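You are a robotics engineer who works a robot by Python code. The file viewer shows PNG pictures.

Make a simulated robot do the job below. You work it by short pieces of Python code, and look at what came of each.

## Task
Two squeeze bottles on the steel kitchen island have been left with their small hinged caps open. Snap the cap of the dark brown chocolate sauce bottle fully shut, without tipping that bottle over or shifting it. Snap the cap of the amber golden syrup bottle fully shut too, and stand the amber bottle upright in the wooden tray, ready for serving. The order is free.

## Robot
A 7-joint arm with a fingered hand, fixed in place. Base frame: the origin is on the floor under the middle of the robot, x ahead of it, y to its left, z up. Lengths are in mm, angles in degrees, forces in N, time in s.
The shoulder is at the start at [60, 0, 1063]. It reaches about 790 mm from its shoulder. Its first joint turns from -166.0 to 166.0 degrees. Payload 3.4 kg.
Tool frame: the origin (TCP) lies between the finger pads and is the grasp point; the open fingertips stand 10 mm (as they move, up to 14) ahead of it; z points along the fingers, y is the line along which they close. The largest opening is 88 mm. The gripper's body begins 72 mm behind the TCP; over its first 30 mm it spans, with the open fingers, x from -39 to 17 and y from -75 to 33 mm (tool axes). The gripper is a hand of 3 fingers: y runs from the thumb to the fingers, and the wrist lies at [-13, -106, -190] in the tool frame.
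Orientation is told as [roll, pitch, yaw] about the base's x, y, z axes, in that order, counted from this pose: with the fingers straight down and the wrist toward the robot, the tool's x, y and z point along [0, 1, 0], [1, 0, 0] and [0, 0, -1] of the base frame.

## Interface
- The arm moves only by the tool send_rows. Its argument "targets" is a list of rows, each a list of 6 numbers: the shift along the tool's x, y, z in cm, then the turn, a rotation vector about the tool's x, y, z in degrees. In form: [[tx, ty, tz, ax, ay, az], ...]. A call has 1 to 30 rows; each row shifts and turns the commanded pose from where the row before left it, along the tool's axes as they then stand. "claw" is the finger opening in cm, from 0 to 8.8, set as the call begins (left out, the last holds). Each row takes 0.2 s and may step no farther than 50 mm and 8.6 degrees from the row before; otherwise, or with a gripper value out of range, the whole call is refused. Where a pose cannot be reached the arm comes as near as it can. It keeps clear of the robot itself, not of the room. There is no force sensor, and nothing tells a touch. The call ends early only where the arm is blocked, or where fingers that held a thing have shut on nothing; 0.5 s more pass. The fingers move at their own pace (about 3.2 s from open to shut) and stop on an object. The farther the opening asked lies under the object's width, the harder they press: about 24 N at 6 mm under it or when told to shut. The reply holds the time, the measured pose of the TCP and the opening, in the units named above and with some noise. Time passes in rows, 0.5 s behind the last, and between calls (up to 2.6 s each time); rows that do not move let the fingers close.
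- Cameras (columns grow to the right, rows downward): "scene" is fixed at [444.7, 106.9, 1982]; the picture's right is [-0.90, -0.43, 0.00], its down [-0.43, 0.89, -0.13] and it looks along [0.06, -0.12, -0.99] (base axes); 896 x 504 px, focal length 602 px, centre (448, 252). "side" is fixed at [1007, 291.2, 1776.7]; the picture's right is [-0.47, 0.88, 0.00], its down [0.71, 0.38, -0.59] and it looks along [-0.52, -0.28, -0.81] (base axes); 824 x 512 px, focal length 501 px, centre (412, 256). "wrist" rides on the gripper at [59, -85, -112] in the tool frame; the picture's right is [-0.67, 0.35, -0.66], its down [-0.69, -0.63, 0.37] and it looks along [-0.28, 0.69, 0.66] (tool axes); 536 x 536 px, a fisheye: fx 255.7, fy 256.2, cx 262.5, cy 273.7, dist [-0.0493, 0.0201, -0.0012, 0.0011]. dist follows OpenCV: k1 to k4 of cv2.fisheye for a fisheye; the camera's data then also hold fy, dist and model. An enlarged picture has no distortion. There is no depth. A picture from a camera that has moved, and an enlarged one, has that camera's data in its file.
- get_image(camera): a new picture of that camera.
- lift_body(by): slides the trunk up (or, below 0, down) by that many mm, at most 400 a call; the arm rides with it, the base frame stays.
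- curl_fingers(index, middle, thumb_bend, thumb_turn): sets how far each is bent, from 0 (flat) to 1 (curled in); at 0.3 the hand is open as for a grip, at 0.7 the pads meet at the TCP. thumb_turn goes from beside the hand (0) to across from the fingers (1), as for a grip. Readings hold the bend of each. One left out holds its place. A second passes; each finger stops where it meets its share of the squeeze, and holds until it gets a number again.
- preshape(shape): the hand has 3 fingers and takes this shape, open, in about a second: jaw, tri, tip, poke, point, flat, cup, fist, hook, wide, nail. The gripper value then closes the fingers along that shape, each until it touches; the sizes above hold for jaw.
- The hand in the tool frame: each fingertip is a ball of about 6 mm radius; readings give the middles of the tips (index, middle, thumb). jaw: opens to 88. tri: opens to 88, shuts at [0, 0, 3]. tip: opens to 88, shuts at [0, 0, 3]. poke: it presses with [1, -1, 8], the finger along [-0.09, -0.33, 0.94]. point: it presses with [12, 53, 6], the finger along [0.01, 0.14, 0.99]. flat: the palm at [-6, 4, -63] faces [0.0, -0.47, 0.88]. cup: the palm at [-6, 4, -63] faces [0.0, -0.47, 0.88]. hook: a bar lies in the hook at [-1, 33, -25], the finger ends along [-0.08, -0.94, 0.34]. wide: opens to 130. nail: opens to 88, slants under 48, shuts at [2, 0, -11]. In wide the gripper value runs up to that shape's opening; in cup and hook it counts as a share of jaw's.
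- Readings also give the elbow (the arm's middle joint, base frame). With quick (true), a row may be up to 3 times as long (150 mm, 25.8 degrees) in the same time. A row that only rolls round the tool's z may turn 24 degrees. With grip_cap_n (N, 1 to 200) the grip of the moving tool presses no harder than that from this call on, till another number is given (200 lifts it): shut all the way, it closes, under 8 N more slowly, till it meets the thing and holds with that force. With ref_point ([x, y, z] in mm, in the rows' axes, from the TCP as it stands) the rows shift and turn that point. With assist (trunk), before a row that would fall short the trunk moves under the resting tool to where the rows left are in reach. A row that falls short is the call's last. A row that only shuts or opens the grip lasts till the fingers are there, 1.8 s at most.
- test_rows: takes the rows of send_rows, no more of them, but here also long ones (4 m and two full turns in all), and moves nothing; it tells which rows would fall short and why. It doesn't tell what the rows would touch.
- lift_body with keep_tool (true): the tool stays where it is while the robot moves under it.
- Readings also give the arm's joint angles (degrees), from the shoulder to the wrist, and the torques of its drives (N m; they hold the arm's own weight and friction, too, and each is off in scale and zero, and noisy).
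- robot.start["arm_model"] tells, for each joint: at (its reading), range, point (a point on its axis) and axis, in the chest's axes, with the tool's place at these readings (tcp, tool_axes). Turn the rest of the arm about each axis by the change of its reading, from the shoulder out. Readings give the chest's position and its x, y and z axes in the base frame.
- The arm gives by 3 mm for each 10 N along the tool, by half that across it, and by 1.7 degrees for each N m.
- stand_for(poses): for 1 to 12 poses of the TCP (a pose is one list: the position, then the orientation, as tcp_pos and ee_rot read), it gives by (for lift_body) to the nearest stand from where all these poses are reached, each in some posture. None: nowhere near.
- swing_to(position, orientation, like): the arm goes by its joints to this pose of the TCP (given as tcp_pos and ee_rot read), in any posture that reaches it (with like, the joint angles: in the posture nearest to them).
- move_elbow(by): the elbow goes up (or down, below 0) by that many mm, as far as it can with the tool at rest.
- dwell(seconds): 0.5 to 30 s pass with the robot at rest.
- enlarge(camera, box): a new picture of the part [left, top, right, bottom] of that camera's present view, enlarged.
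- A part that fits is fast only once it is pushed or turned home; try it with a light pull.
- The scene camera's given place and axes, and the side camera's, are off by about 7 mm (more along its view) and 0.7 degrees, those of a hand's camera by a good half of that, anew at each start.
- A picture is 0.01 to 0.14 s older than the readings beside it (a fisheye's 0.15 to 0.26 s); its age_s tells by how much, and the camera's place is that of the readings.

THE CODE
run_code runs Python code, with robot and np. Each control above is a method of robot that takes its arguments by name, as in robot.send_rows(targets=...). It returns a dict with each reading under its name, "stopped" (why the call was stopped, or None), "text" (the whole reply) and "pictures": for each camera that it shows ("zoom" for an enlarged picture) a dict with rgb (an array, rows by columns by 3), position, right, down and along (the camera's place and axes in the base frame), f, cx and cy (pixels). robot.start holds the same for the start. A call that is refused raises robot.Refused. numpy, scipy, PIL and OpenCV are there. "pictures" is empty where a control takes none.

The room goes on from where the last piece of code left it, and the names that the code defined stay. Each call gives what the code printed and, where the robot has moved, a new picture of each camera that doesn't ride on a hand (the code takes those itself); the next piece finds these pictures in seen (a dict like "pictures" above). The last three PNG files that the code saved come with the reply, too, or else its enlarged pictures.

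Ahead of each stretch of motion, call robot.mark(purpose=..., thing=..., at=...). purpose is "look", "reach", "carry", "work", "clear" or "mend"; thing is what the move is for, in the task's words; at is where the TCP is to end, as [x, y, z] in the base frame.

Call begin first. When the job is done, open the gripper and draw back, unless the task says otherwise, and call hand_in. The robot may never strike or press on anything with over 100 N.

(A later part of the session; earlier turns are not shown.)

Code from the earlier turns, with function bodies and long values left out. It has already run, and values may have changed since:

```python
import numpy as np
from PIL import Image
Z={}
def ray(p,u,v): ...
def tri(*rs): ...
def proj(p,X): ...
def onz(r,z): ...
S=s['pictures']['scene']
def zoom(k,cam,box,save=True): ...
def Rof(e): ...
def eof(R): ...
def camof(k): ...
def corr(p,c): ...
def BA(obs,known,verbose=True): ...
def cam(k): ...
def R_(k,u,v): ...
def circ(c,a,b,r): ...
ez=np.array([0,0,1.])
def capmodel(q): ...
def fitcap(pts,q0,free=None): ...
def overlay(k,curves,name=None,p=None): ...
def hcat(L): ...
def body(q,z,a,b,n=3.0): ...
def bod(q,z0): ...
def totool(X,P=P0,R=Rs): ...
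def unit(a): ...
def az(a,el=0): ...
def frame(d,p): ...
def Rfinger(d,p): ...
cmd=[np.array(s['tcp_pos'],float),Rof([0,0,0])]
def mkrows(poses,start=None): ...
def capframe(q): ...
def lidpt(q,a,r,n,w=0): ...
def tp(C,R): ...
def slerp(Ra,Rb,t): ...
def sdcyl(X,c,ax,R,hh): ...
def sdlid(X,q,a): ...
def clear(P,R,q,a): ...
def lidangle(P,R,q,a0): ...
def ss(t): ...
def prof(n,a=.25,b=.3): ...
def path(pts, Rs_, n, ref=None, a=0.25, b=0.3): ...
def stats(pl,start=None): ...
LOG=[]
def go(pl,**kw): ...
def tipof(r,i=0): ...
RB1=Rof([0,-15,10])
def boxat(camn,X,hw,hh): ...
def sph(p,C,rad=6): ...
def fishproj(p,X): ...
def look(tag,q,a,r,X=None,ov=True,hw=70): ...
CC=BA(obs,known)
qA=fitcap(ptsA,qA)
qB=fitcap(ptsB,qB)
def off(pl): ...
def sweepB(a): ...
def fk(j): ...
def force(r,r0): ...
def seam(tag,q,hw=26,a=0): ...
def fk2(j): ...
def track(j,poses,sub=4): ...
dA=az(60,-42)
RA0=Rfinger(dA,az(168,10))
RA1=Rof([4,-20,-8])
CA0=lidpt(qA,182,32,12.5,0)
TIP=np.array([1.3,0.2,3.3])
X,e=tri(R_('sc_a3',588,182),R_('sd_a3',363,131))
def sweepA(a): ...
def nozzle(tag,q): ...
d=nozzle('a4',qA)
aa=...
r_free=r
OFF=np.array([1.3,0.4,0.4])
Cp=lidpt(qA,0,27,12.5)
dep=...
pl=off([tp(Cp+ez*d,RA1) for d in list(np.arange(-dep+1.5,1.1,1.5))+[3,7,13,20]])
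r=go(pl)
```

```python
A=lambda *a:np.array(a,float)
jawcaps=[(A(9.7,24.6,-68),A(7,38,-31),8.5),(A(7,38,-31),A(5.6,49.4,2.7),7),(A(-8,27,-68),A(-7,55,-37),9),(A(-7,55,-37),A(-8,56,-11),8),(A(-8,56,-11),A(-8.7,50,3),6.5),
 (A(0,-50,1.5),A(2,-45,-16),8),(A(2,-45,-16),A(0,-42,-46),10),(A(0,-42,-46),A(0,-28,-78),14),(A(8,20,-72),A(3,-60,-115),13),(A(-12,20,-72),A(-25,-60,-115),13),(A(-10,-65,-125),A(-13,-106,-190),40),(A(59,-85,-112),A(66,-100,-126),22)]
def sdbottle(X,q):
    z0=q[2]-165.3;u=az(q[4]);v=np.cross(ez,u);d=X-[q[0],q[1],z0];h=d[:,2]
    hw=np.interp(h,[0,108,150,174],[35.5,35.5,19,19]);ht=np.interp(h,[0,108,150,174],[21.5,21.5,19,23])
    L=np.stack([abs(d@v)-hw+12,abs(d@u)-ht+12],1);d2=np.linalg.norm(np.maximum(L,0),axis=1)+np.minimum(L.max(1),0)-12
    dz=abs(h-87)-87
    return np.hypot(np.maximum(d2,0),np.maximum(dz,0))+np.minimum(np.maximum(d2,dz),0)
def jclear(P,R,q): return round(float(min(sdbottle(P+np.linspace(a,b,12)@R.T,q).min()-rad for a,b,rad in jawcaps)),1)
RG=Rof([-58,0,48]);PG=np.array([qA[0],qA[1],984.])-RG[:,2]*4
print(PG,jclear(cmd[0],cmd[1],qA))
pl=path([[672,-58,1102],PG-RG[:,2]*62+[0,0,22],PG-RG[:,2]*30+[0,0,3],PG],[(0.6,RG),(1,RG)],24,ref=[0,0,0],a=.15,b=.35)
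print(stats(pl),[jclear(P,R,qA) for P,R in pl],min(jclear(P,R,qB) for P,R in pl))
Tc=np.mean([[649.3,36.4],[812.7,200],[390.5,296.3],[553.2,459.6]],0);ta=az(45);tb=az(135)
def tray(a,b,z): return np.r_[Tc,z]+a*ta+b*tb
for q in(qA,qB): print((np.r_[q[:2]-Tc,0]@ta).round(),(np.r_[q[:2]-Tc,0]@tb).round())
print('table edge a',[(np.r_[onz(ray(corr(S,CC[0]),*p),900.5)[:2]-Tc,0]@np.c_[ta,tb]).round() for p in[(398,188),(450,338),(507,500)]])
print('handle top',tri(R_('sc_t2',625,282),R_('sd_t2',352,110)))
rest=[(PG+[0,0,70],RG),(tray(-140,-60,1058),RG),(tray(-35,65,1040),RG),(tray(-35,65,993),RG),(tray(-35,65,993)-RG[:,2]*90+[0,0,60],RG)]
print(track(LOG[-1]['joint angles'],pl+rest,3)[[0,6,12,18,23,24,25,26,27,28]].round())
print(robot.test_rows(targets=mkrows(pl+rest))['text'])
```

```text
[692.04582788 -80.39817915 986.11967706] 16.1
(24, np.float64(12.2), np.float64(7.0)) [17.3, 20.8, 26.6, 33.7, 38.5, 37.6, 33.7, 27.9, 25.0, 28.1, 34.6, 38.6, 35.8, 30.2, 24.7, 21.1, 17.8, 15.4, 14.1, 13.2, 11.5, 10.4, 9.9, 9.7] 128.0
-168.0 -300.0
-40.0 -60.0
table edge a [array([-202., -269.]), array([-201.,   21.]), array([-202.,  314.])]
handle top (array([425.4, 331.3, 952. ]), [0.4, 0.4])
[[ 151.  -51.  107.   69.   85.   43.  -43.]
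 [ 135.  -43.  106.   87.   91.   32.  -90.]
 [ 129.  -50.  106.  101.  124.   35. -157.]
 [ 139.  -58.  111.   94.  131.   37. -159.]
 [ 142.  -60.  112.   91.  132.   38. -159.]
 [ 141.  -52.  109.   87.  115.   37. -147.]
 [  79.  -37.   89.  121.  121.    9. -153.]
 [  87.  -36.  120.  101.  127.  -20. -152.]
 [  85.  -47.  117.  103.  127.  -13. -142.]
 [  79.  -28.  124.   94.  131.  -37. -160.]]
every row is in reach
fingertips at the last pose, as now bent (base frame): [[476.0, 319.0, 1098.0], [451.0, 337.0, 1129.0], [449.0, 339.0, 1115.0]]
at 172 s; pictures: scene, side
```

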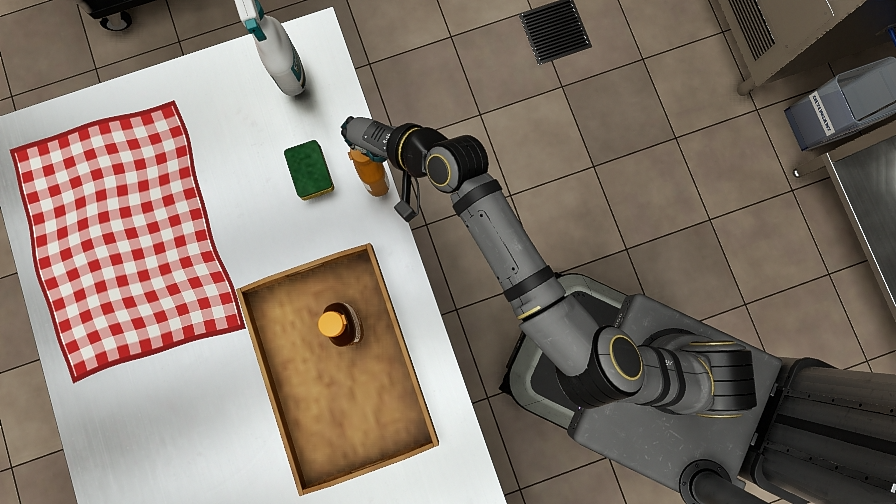

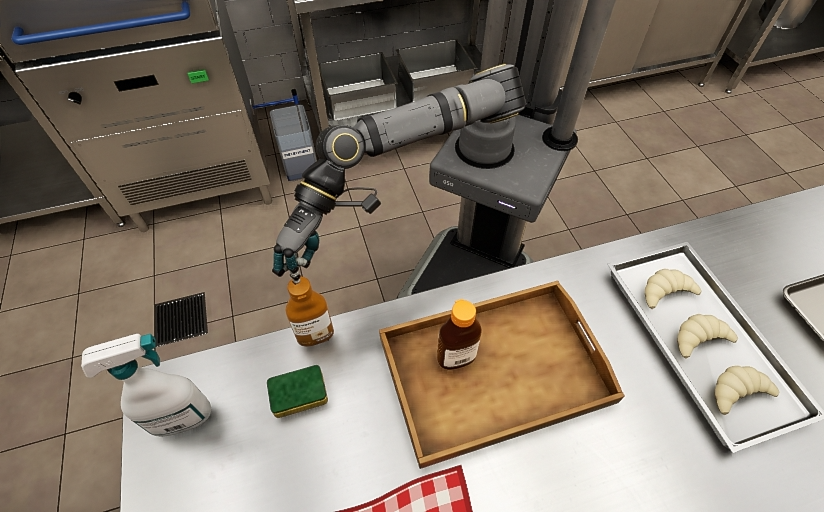

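```python
cmd_keep=[cmd[0].copy(),cmd[1].copy()]
def plan_all(roll,dyaw,zg=987.,show=True):
    RG=Rof([roll,0,48]);PG=np.array([qA[0],qA[1],zg])-RG[:,2]*4;RP=Rof([roll,0,48+dyaw])
    p1=path([[674,-60,1101],PG-RG[:,2]*62+[0,0,14],PG-RG[:,2]*30+[0,0,2],PG],[(0.65,RG),(1,RG)],20,ref=[0,0,0],a=.15,b=.35)
    cmd[:]=[PG,RG]
    p2=path([PG+[0,0,25],tray(-163,-255,PG[2]+72),tray(-140,-70,PG[2]+75),tray(-105,35,PG[2]+72),tray(-25,70,PG[2]+50),tray(-20,70,PG[2]+18)],[(0.1,RG),(0.8,RP),(1,RP)],28,ref=[0,0,0],a=.2,b=.25)
    cmd[:]=[cmd_keep[0].copy(),cmd_keep[1].copy()]
    if show:
        Jj=track(LOG[-1]['joint angles'],p1+p2,2)
        print(roll,dyaw,stats(p1),stats(p2,(PG,RG)),'clrA',min(jclear(P,R,qA) for P,R in p1),'clrB',min(jclear(P,R,qB) for P,R in p2),'j6min',Jj[:,5].min().round(),'j7min',Jj[:,6].min().round(),'travel',abs(np.diff(Jj,axis=0)).sum().round());print(Jj[[19,27,33,39,47]].round())
    return RG,PG,RP,p1,p2
for ro,dy in[(-58,25),(-50,0),(-50,22),(-45,20),(-45,0)]: plan_all(ro,dy)
```

```text
-58 25 (20, np.float64(14.2), np.float64(7.8)) (28, np.float64(28.4), np.float64(1.6)) clrA 9.7 clrB 20.0 j6min 23.0 j7min -163.0 travel 628.0
[[ 142.  -60.  112.   91.  131.   38. -158.]
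 [ 125.  -45.  103.  101.  117.   37. -155.]
 [  88.  -38.   86.  122.  119.   34. -163.]
 [  68.  -42.   83.  125.  121.   29. -158.]
 [  81.  -54.  100.  112.  133.   26. -155.]]
-50 0 (20, np.float64(13.6), np.float64(7.3)) (28, np.float64(28.4), np.float64(0.0)) clrA 8.8 clrB 11.2 j6min 18.0 j7min -144.0 travel 659.0
[[ 148.  -54.  118.   85.  113.   37. -144.]
 [ 129.  -41.  107.   96.   97.   33. -133.]
 [  87.  -35.   89.  115.   87.   18. -119.]
 [  71.  -60.   82.  112.   72.   28.  -78.]
 [  81.  -72.   91.   97.   72.   28.  -63.]]
-50 22 (20, np.float64(13.6), np.float64(7.3)) (28, np.float64(28.4), np.float64(1.4)) clrA 8.8 clrB 17.2 j6min 18.0 j7min -146.0 travel 628.0
[[ 148.  -54.  118.   85.  113.   37. -144.]
 [ 131.  -40.  108.   96.   99.   37. -138.]
 [  91.  -24.   91.  117.   97.   24. -146.]
 [  68.  -28.   87.  120.   97.   19. -138.]
 [  86.  -44.  107.  107.  112.   20. -138.]]
-45 20 (20, np.float64(13.3), np.float64(7.1)) (28, np.float64(28.4), np.float64(1.3)) clrA 8.3 clrB 15.6 j6min 21.0 j7min -134.0 travel 586.0
[[ 151.  -54.  119.   81.  104.   40. -134.]
 [ 134.  -40.  110.   92.   91.   41. -128.]
 [  94.  -24.   93.  114.   85.   27. -131.]
 [  71.  -30.   87.  116.   84.   23. -120.]
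 [  89.  -42.  108.  104.   96.   21. -121.]]
-45 0 (20, np.float64(13.3), np.float64(7.1)) (28, np.float64(28.4), np.float64(0.0)) clrA 8.3 clrB 11.0 j6min 25.0 j7min -134.0 travel 598.0
[[ 151.  -54.  119.   81.  104.   40. -134.]
 [ 132.  -41.  108.   92.   90.   37. -123.]
 [  90.  -36.   88.  113.   80.   25. -110.]
 [  73.  -57.   82.  110.   71.   31.  -77.]
 [  83.  -68.   92.   96.   72.   30.  -64.]]
at 172 s; pictures: none, as the robot has not moved
```

```python
RG,PG,RP,p1,p2=plan_all(-46,15,show=False)
OFF=np.array([1.0,-0.5,0]);p1=[(P-OFF*min(1,i/8),R) for i,(P,R) in enumerate(p1)]
t=robot.test_rows(targets=mkrows(p1+p2[3::4]))['text'].split('\n')[0];print(t)
if t.startswith('every'):
    robot.mark(purpose='reach',thing='amber golden syrup bottle',at=[float(x) for x in PG.round()])
    r=robot.preshape(shape='jaw');print(r['fingertips'],r['opening'])
    r=go(p1,claw=8.8)
    look('a7',qA,0,r,X=[qA[0],qA[1],1005],ov=True,hw=110)
```

```text
every row is in reach
[[4.4, 44.9, 4.0], [-9.1, 45.4, 2.9], [-0.5, -46.3, 1.8]] 79.6
t: 182.1
tcp_pos: [691.7, -80.4, 990.0]
ee_rot: [-45.7, -0.2, 48.1]
opening: 80.7
shape: jaw
bend: [0.31, 0.3, 0.34, 0.97]
fingertips: [[4.9, 49.5, 2.5], [-9.8, 49.7, 3.8], [0.1, -50.2, 1.0]]
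joint angles: [150.3, -54.0, 118.5, 81.9, 105.8, 39.8, -135.5]
joint torques: [-0.29, 10.9, -3.83, -3.95, 0.39, -0.01, -0.03]
elbow: [268.3, 85.3, 1203.4]
joints allow a turn about the tool's z of: [40.0, -50.0]
trunk travel left (down, up): [-536.0, 54.0]
chest position: [0.5, 0.4, 1062.3]
chest axes: [[1.0, 0.0, -0.0001], [0.0, 1.0, -0.0006], [0.0001, 0.0006, 1.0]]
stopped None | meas-cmd [ 0.3 -0.2  0.2] [0.3 0.1 0.1]
at 186 s; pictures: scene, side, sc_v.png, sd_v.png, w_v.png
```

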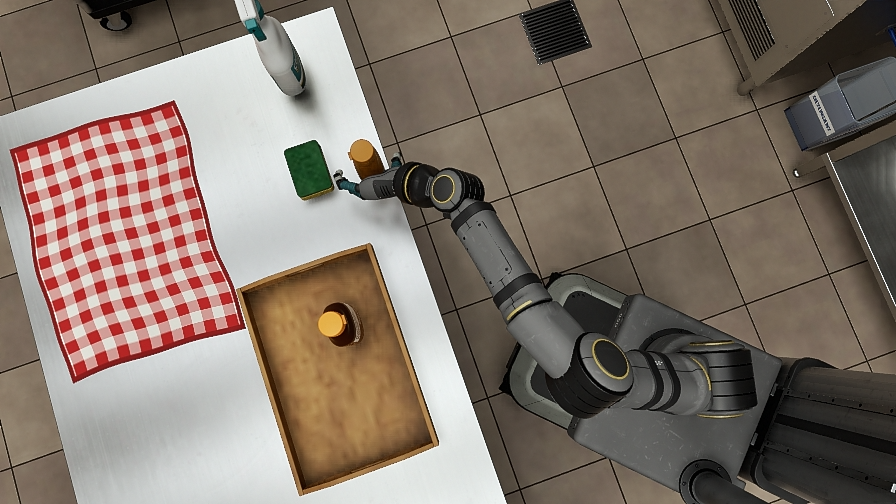

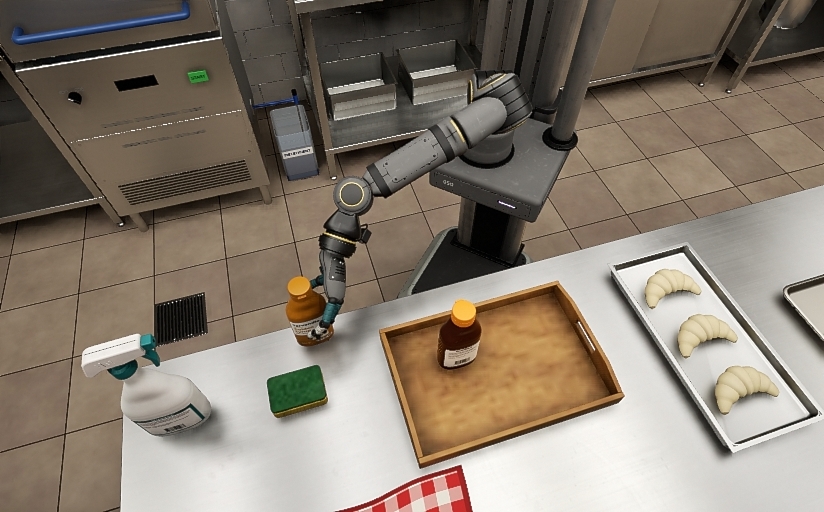

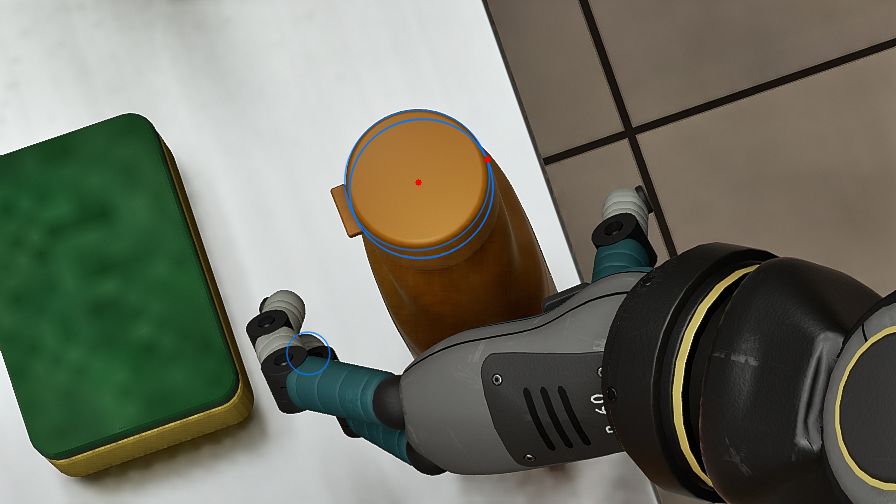

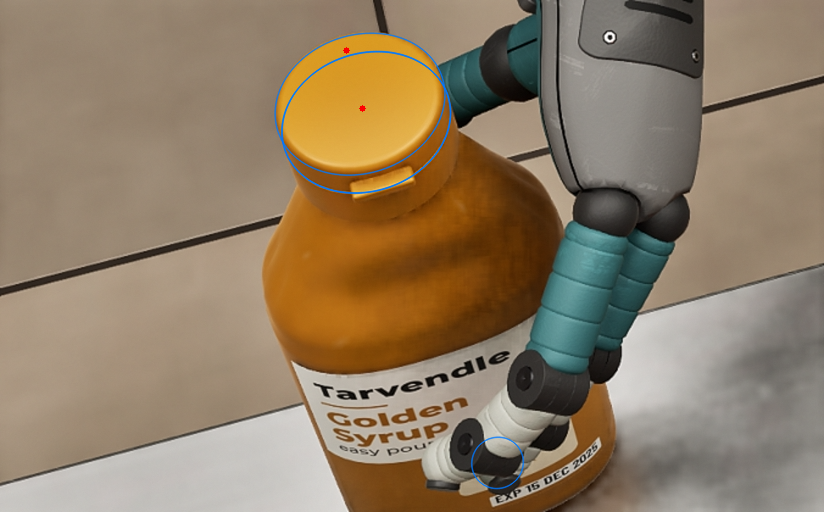

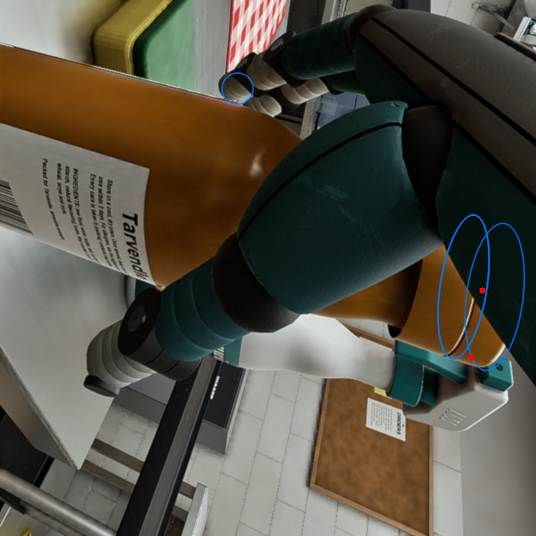

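```python
robot.mark(purpose='reach',thing='amber golden syrup bottle',at=[float(x) for x in PG.round()])
r_open=r
r=go([(cmd[0].copy(),cmd[1].copy())]*3,claw=3.0,grip_cap_n=20)
look('a8',qA,0,r,X=[qA[0],qA[1],1005],ov=True,hw=110)
```

```text
t: 188.4
tcp_pos: [691.7, -80.4, 989.7]
ee_rot: [-45.7, -0.2, 48.1]
opening: 35.9
shape: jaw
bend: [0.53, 0.53, 0.55, 1.0]
fingertips: [[5.5, 24.6, 2.5], [-9.1, 25.5, 3.7], [0.8, -26.8, 2.4]]
joint angles: [150.3, -54.0, 118.5, 81.8, 105.8, 39.8, -135.6]
joint torques: [-0.65, 11.6, -4.56, -3.99, 0.32, -0.25, 0.02]
elbow: [266.2, 83.2, 1202.1]
joints allow a turn about the tool's z of: [40.0, -50.0]
trunk travel left (down, up): [-536.0, 54.0]
chest position: [0.5, 0.5, 1062.3]
chest axes: [[1.0, 0.0, -0.0001], [0.0, 1.0, -0.0006], [0.0001, 0.0006, 1.0]]
stopped None | meas-cmd [ 0.3 -0.2 -0.1] [0.3 0.1 0.1]
at 192 s; pictures: scene, side, sc_v.png, sd_v.png, w_v.png
```

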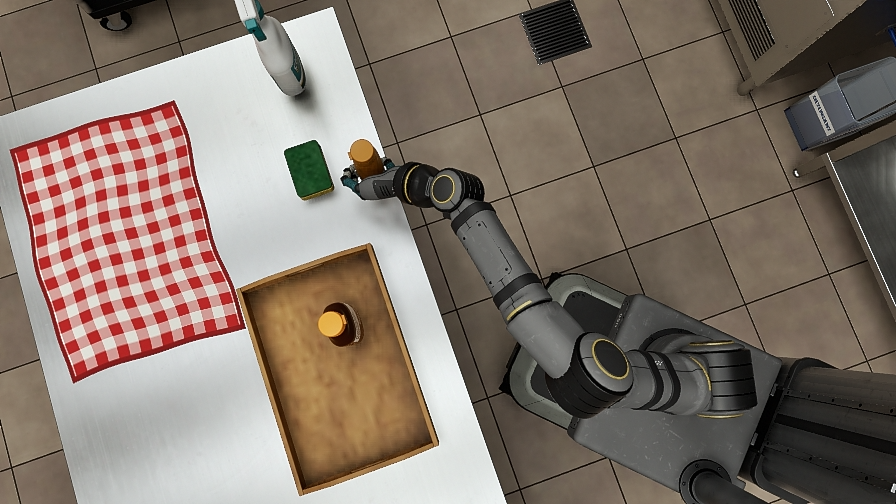

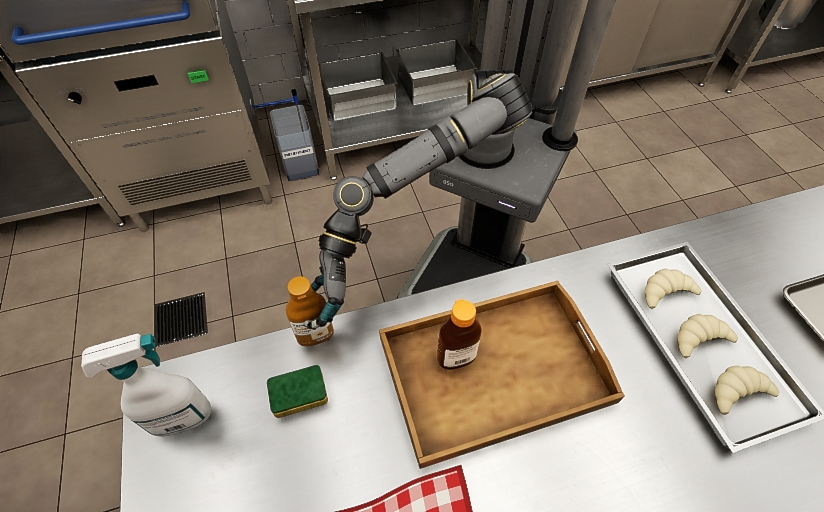

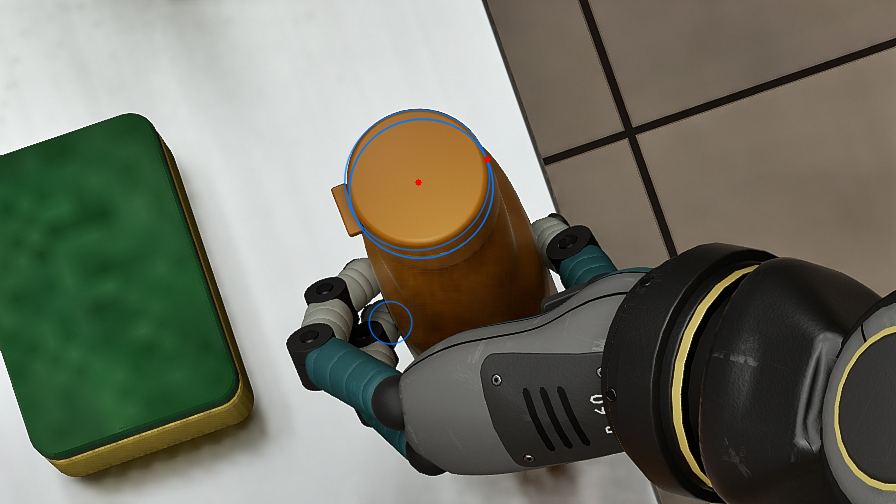

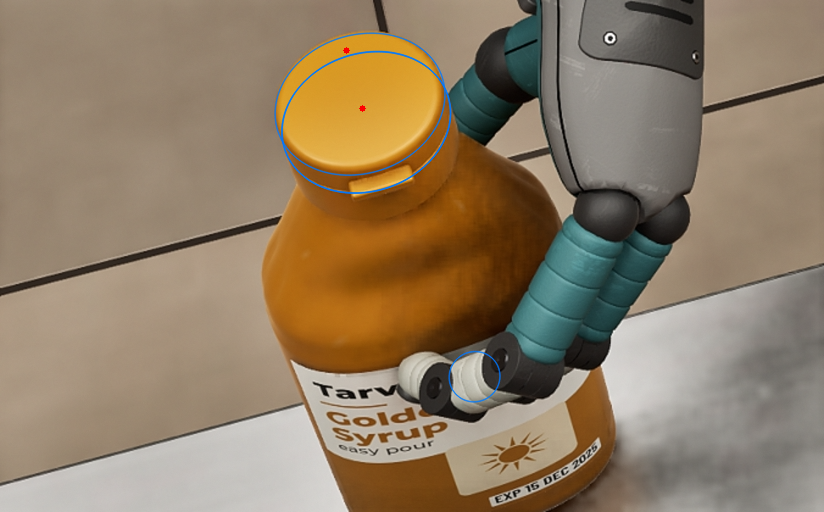

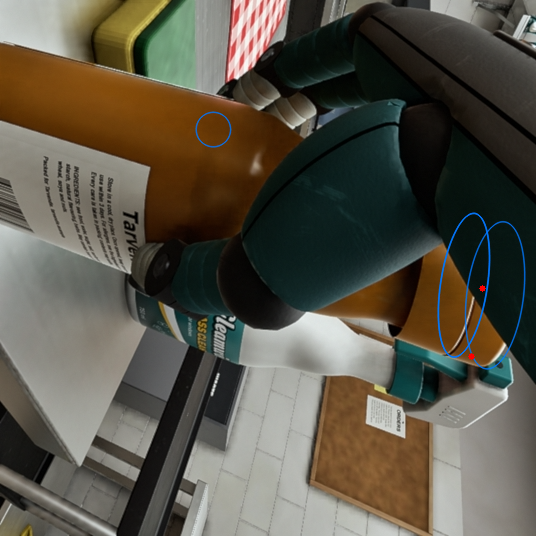

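```python
r_grip=r;PGc=cmd[0].copy()
Pend=tray(-20,70,PGc[2]+7)
robot.mark(purpose='carry',thing='amber golden syrup bottle',at=[float(x) for x in Pend.round()])
pl=path([PGc+[0,0,25],PGc+ta*6+tb*4+[0,0,58]],[(1,RG)],8,ref=[0,0,0],a=.5,b=.3)
r=go(pl);print(force(r,r_open))
qL=qA.copy();qL[:3]+=np.array(r['tcp_pos'])-r_grip['tcp_pos']
look('a9',qL,0,r,X=[qL[0],qL[1],qL[2]-61],ov=True,hw=110)
```

```text
t: 194.7
tcp_pos: [694.1, -73.0, 1046.2]
ee_rot: [-45.8, 0.0, 48.0]
opening: 35.6
shape: jaw
bend: [0.53, 0.52, 0.55, 1.0]
fingertips: [[5.5, 24.6, 2.5], [-9.9, 24.9, 3.9], [0.8, -26.8, 2.4]]
joint angles: [148.6, -51.3, 113.1, 77.0, 95.7, 43.0, -123.4]
joint torques: [-0.24, 12.38, -5.2, -5.31, 0.58, -0.49, -0.03]
elbow: [256.4, 82.9, 1215.4]
joints allow a turn about the tool's z of: [150.0, -40.0]
trunk travel left (down, up): [-536.0, 54.0]
chest position: [0.2, 0.2, 1062.4]
chest axes: [[1.0, 0.0, -0.0004], [0.0, 1.0, -0.0006], [0.0004, 0.0006, 1.0]]
stopped None | meas-cmd [ 1.3  0.2 -1.6] [0.1 0.1 0. ]
[ 1.8 -0.5  3.2]
at 198 s; pictures: scene, side, sc_v.png, sd_v.png, w_v.png
```

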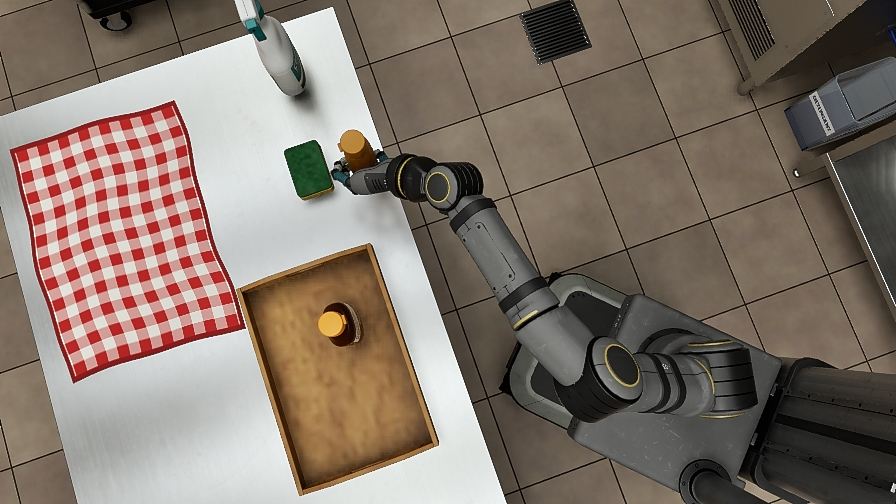

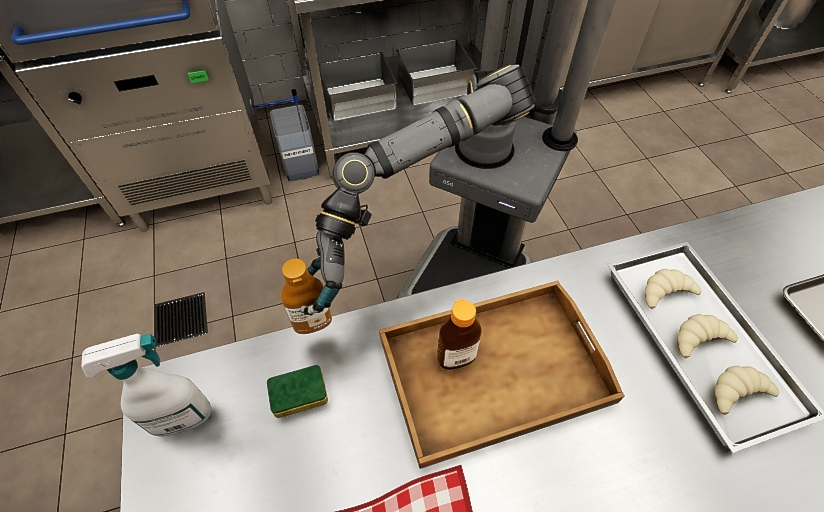

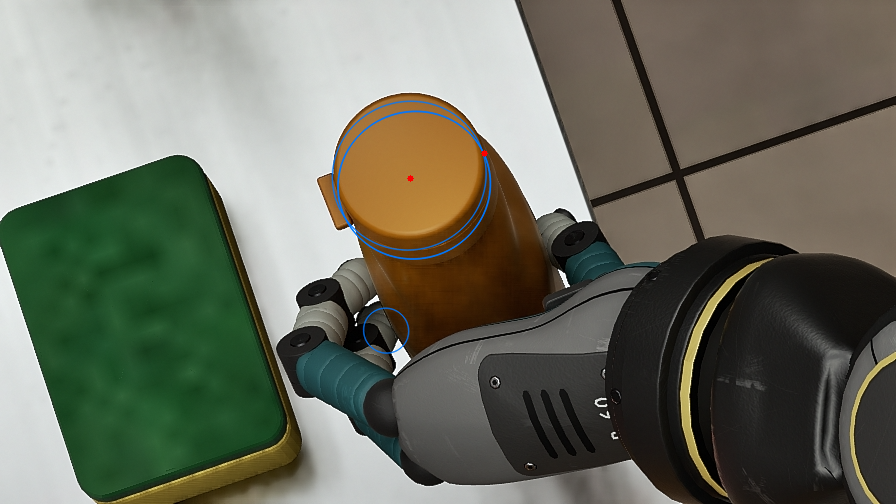

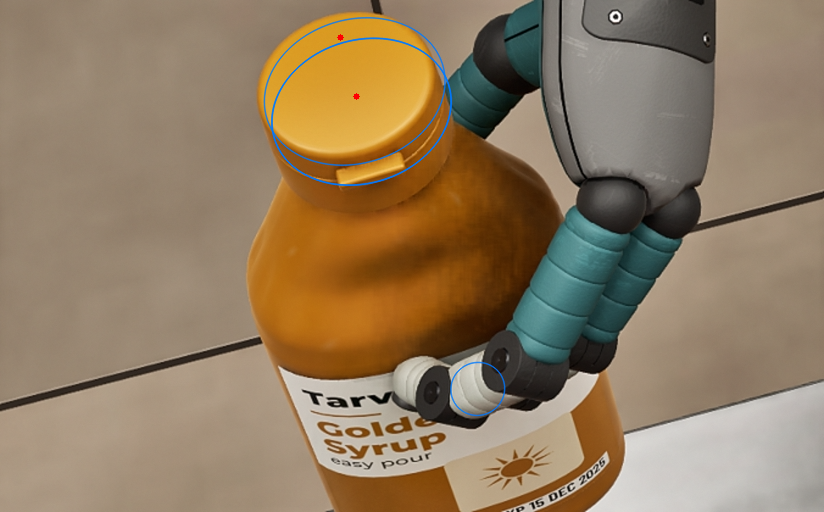

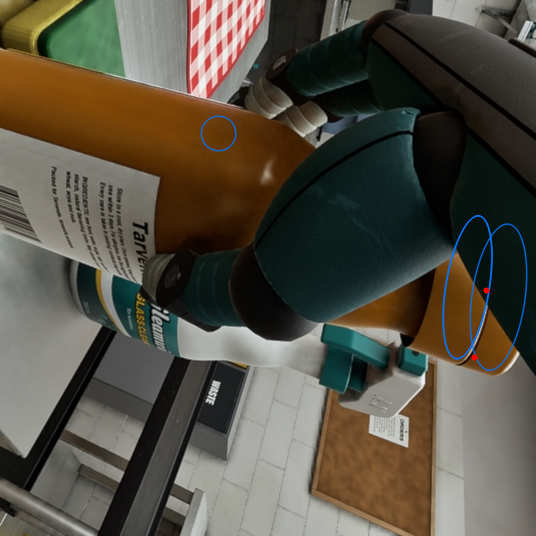

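```python
z0=PGc[2]
pl=path([tray(-158,-235,z0+76),tray(-143,-70,z0+78),tray(-108,38,z0+74),tray(-28,70,z0+52),tray(-20,70,z0+18)],[(0.8,RP),(1,RP)],26,ref=[0,0,0],a=.22,b=.3)
def botpts(P,R):
    Rr=R@RG.T;X=np.vstack([body(qA,z,35.5,21.5)[::20] for z in(901,950,1005)]+[body(qA,1074,19,23)[::20]]);return (X-PGc)@Rr.T+P
print(stats(pl),'hand-brown',min(jclear(P,R,qB) for P,R in pl),'amber-brown',min(sdbottle(botpts(P,R),qB).min() for P,R in pl).round())
low=[]
for P,R in pl:
    X=botpts(P,R);a=(X[:,:2]-Tc)@ta[:2];b=(X[:,:2]-Tc)@tb[:2];m=(abs(a)<135)&(abs(b)<195)&~((abs(a)<105)&(abs(b)<165))
    if m.any(): low.append(X[m,2].min().round())
print('lowest over the rim',min(low))
t=robot.test_rows(targets=mkrows(pl+[(tray(-20,70,z0+4),RP)]))['text'].split('\n')[0];print(t)
if t.startswith('every') and min(low)>962:
    r=go(pl)
    qP=qA.copy();qP[:3]=(qA[:3]-np.array(r_grip['tcp_pos']))@(RP@RG.T).T+r['tcp_pos'];qP[4]+=15;print(qP[:3])
    look('a10',qP,0,r,X=[qP[0],qP[1],qP[2]-75],ov=True,hw=170)
```

```text
(26, np.float64(27.8), np.float64(1.0)) hand-brown 17.8 amber-brown 42.0
lowest over the rim 972.0
every row is in reach
t: 207.7
tcp_pos: [538.8, 283.9, 1008.6]
ee_rot: [-45.8, 0.0, 62.8]
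opening: 34.9
shape: jaw
bend: [0.53, 0.53, 0.55, 1.0]
fingertips: [[6.4, 24.2, 4.0], [-9.0, 25.3, 2.4], [2.0, -26.9, 4.3]]
joint angles: [86.0, -47.8, 104.3, 103.0, 89.8, 20.1, -106.9]
joint torques: [-0.59, 9.05, -5.57, -4.57, 0.27, -0.88, -0.1]
elbow: [80.1, 201.9, 1232.2]
joints allow a turn about the tool's z of: [150.0, -100.0]
trunk travel left (down, up): [-536.0, 54.0]
chest position: [-0.6, 1.1, 1062.9]
chest axes: [[1.0, 0.0, 0.0001], [0.0, 1.0, -0.0014], [-0.0001, 0.0014, 1.0]]
stopped None | meas-cmd [1.  0.5 0.8] [ 0.1  0.2 -0.2]
[ 542.15603836  282.45124253 1084.71441028]
at 211 s; pictures: scene, side, sc_v.png, sd_v.png, w_v.png
```

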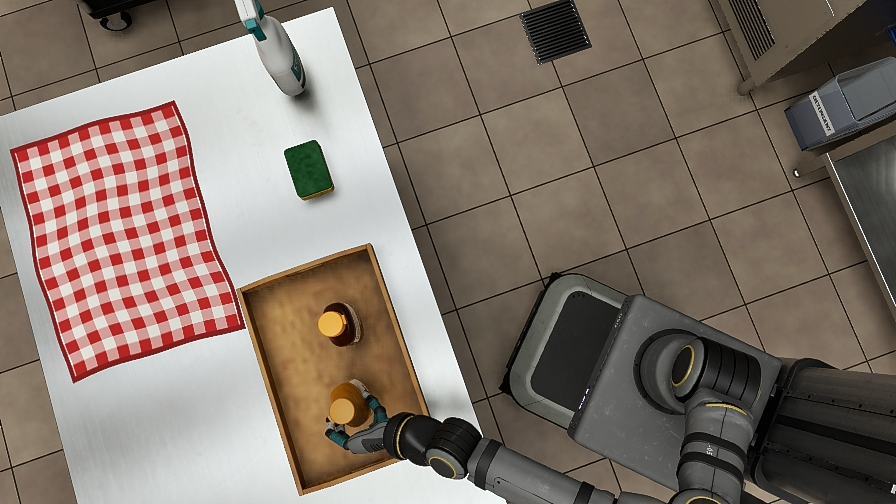

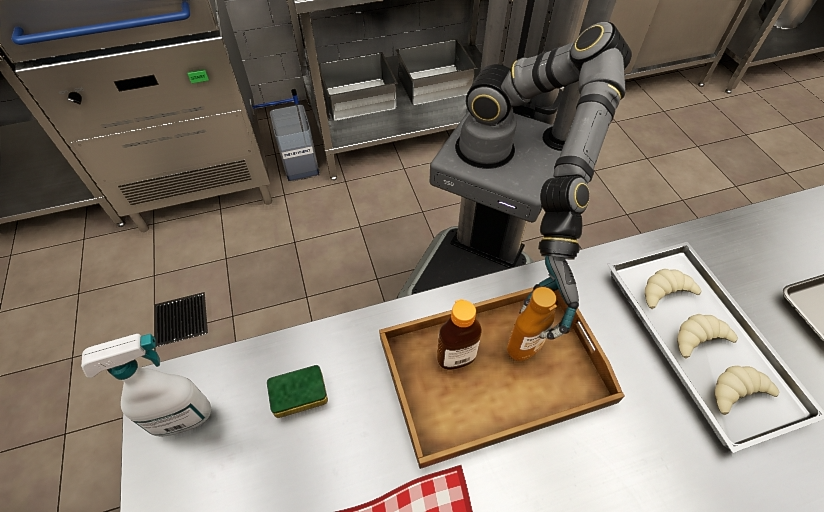

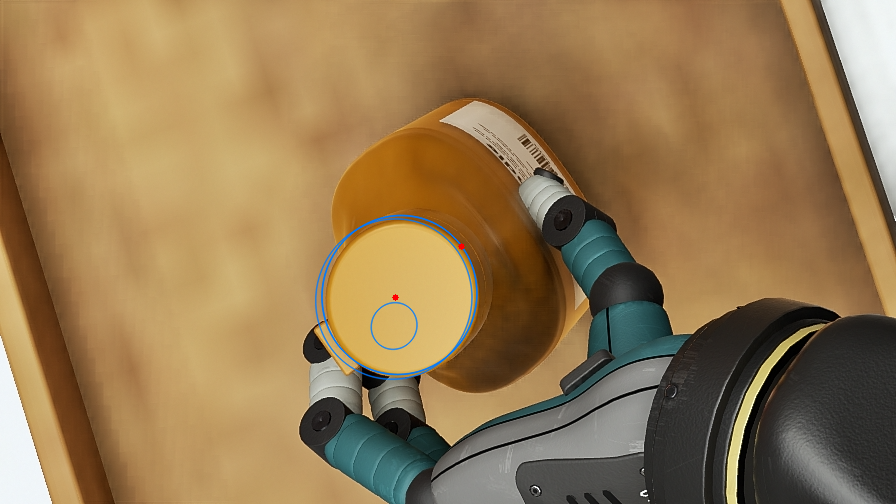

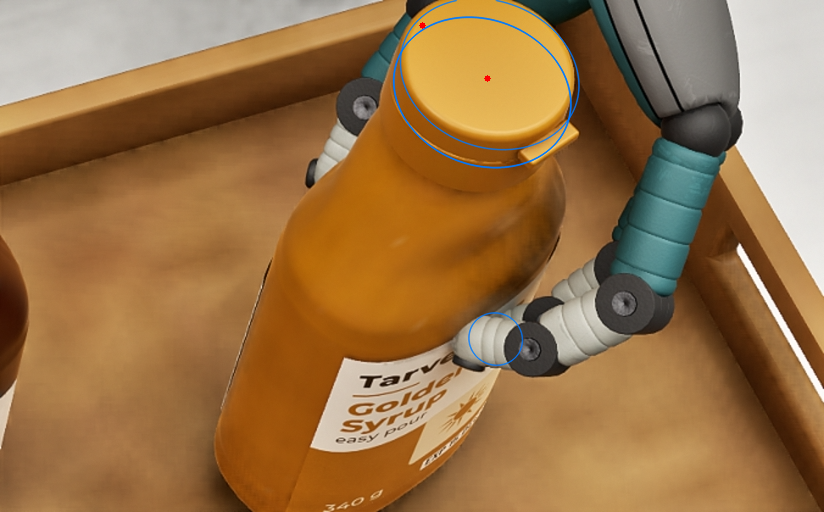

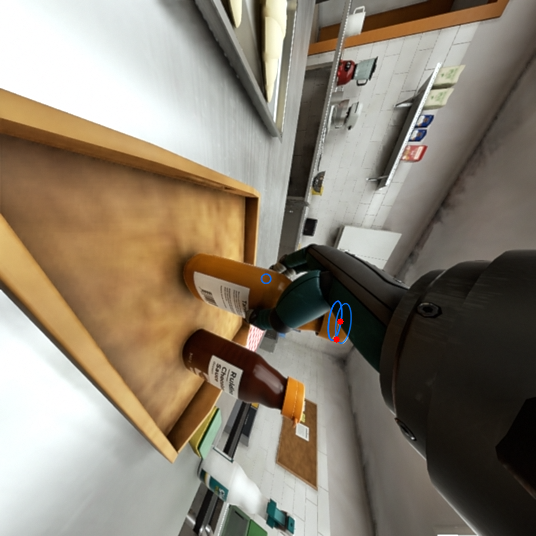

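```python
r_air=r;Pc=cmd[0].copy()
pl=[(Pc-ez*d,RP) for d in[2,5,8,10,11.5,12.8,14]]
r=go(pl);print(force(r,r_air))
qP[2]=qB[2]
look('a11',qP,0,r,X=[qP[0],qP[1],qP[2]-85],ov=True,hw=125)
w=Z['wf_a11'];u,v=fishproj(corr(w,CC[2]),[qP[0],qP[1],915]);zoom('w_v','wrist',[int(u-55),int(v-55),int(u+55),int(v+55)]);
```

```text
t: 216.3
tcp_pos: [538.8, 282.4, 995.7]
ee_rot: [-45.9, -0.1, 62.9]
opening: 35.3
shape: jaw
bend: [0.53, 0.53, 0.55, 1.0]
fingertips: [[4.9, 24.5, 2.7], [-10.4, 24.6, 3.1], [0.1, -26.9, 2.7]]
joint angles: [86.8, -47.9, 106.4, 103.9, 94.9, 18.6, -112.0]
joint torques: [-0.93, 8.11, -3.42, -2.47, 0.06, -0.14, -0.01]
elbow: [83.5, 200.4, 1232.3]
joints allow a turn about the tool's z of: [150.0, -100.0]
trunk travel left (down, up): [-536.0, 54.0]
chest position: [-1.0, 1.0, 1063.0]
chest axes: [[1.0, 0.0, 0.0005], [0.0, 1.0, -0.0012], [-0.0005, 0.0012, 1.0]]
stopped None | meas-cmd [ 1.  -1.   1.9] [ 0.1  0.  -0.1]
[-3.6 -1.2 -4.2]
at 221 s; pictures: scene, side, sc_v.png, sd_v.png, w_v.png
```

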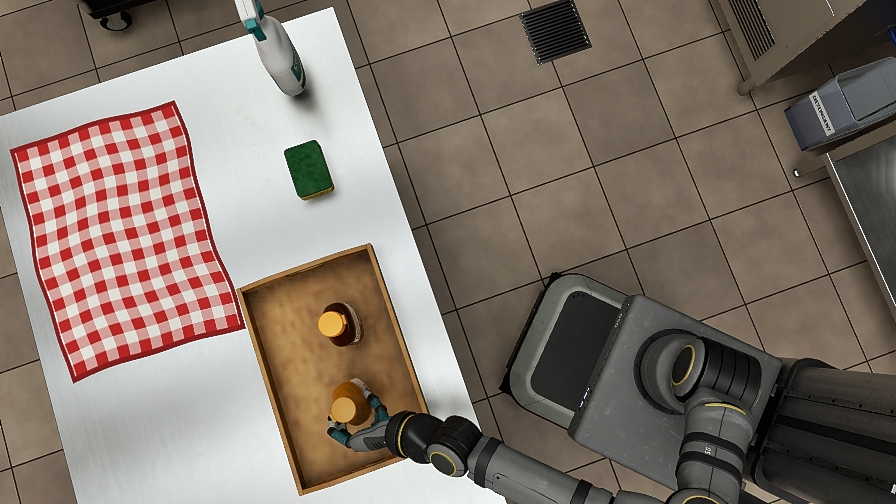

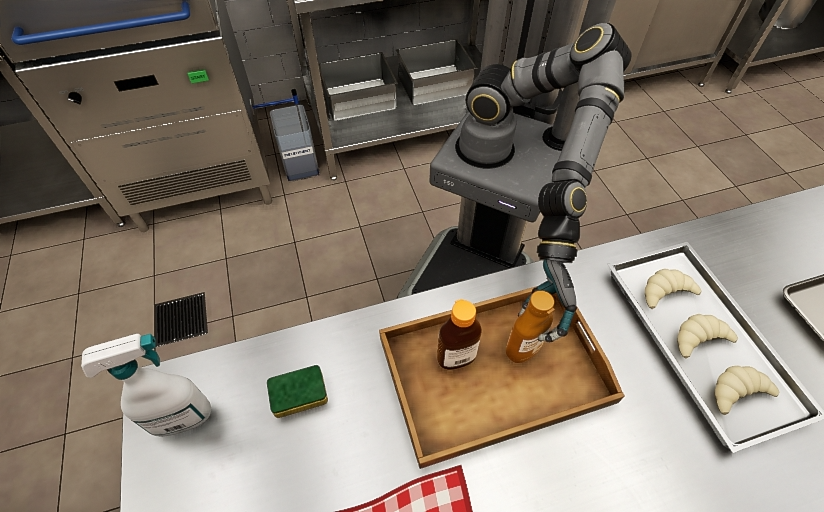

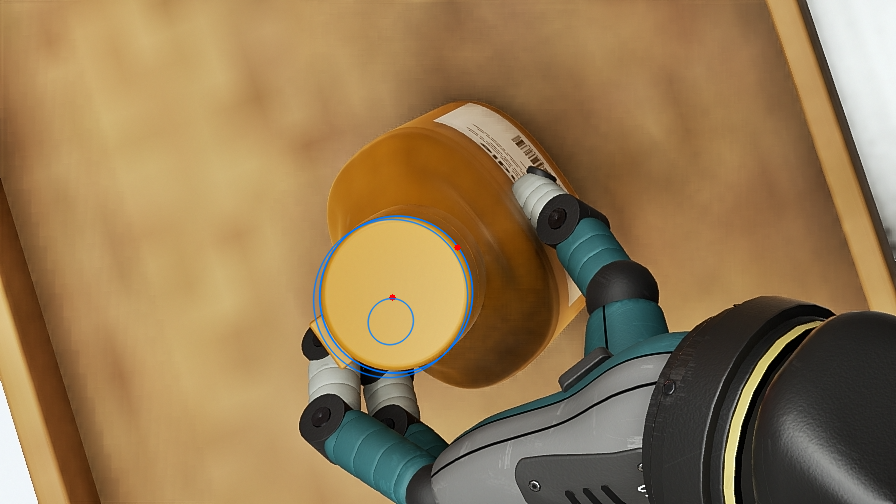

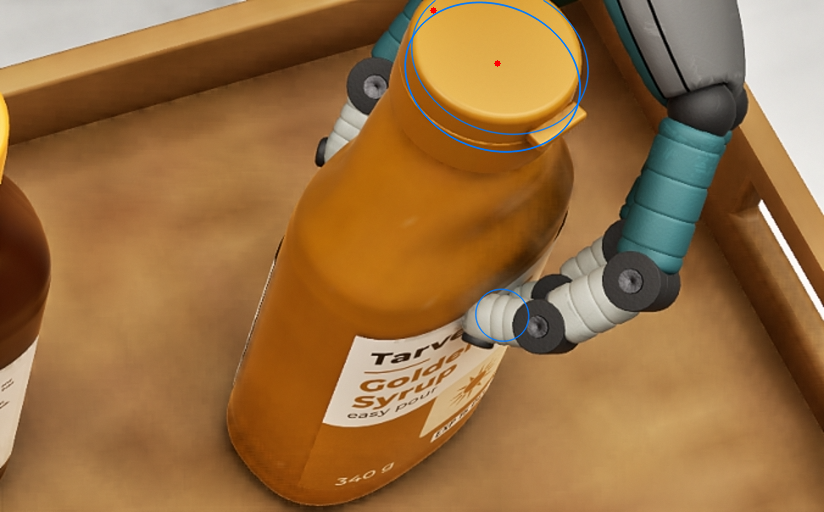

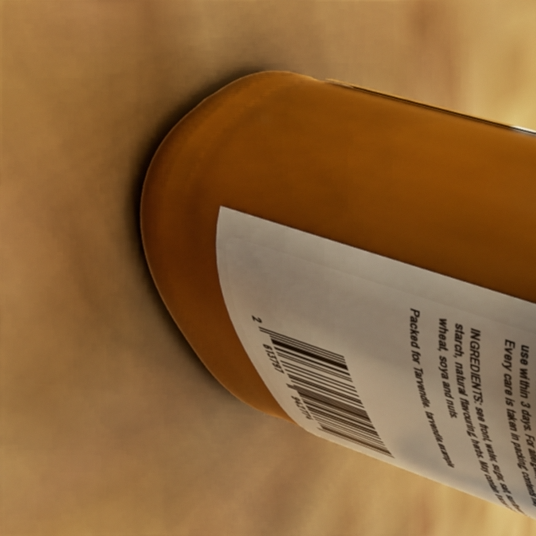

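```python
Pc=cmd[0].copy();zt_=RP[:,2]
pl=path([Pc-zt_*45,Pc-zt_*110+[0,0,10],Pc-zt_*160+[0,0,35]],[(1,RP)],13,ref=[0,0,0],a=.4,b=.3)
print(stats(pl),pl[-1][0].round(),[jclear(P,R,qP) for P,R in pl],min(jclear(P,R,qB) for P,R in pl))
t=robot.test_rows(targets=mkrows(pl))['text'].split('\n')[0];print(t)
if t.startswith('every'):
    robot.mark(purpose='clear',thing='amber golden syrup bottle',at=[float(x) for x in pl[-1][0].round()])
    r=go([(Pc,RP)],claw=8.8)
    if r['opening']>68: r=go(pl)
    zoom('sd_end','side',[415,275,585,381]);zoom('sc_end','scene',[225,290,475,435])
    w=robot.get_image(camera='wrist')['pictures']['wrist'];Image.fromarray(w['rgb']).resize((1072,1072),Image.LANCZOS).save('w_end.png')
```

```text
(13, np.float64(22.2), np.float64(0.0)) [ 435.  336. 1140.] [8.4, 10.6, 15.1, 19.7, 26.0, 39.0, 50.6, 60.9, 75.0, 89.8, 101.2, 108.2, 110.6] 73.2
every row is in reach
t: 227.1
tcp_pos: [538.2, 284.1, 993.4]
ee_rot: [-45.7, 0.1, 62.7]
opening: 80.9
shape: jaw
bend: [0.32, 0.3, 0.35, 0.98]
fingertips: [[4.4, 47.1, 3.3], [-9.1, 49.1, 3.8], [0.4, -50.4, 0.8]]
joint angles: [87.0, -48.0, 106.6, 104.0, 95.4, 18.6, -112.4]
joint torques: [-0.72, 8.34, -4.36, -3.71, 0.12, -0.29, 0.0]
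elbow: [84.4, 198.5, 1229.4]
joints allow a turn about the tool's z of: [150.0, -100.0]
trunk travel left (down, up): [-536.0, 54.0]
chest position: [-1.0, 1.0, 1062.9]
chest axes: [[1.0, 0.0, 0.0004], [0.0, 1.0, -0.0012], [-0.0004, 0.0012, 1.0]]
stopped None | meas-cmd [ 0.4  0.7 -0.4] [ 0.   0.3 -0.3]
t: 233.0
tcp_pos: [436.6, 333.5, 1142.6]
ee_rot: [-45.7, 0.1, 62.7]
opening: 80.9
shape: jaw
bend: [0.31, 0.3, 0.35, 0.97]
fingertips: [[4.9, 47.2, 3.0], [-9.1, 49.1, 3.8], [0.4, -50.4, 0.8]]
joint angles: [55.6, -26.5, 92.0, 97.9, 3.1, 28.6, -31.0]
joint torques: [-0.4, 4.97, -2.4, -5.26, -0.11, -0.41, -0.03]
elbow: [25.3, 115.3, 1292.7]
joints allow a turn about the tool's z of: [0.0, -90.0]
trunk travel left (down, up): [-536.0, 54.0]
chest position: [-0.9, 1.0, 1063.5]
chest axes: [[1.0, 0.0, 0.0006], [0.0, 1.0, -0.0011], [-0.0006, 0.0011, 1.0]]
stopped None | meas-cmd [ 1.4 -2.2  2.7] [ 0.   0.3 -0.3]
at 236 s; pictures: scene, side, sd_end.png, sc_end.png, w_end.png
```

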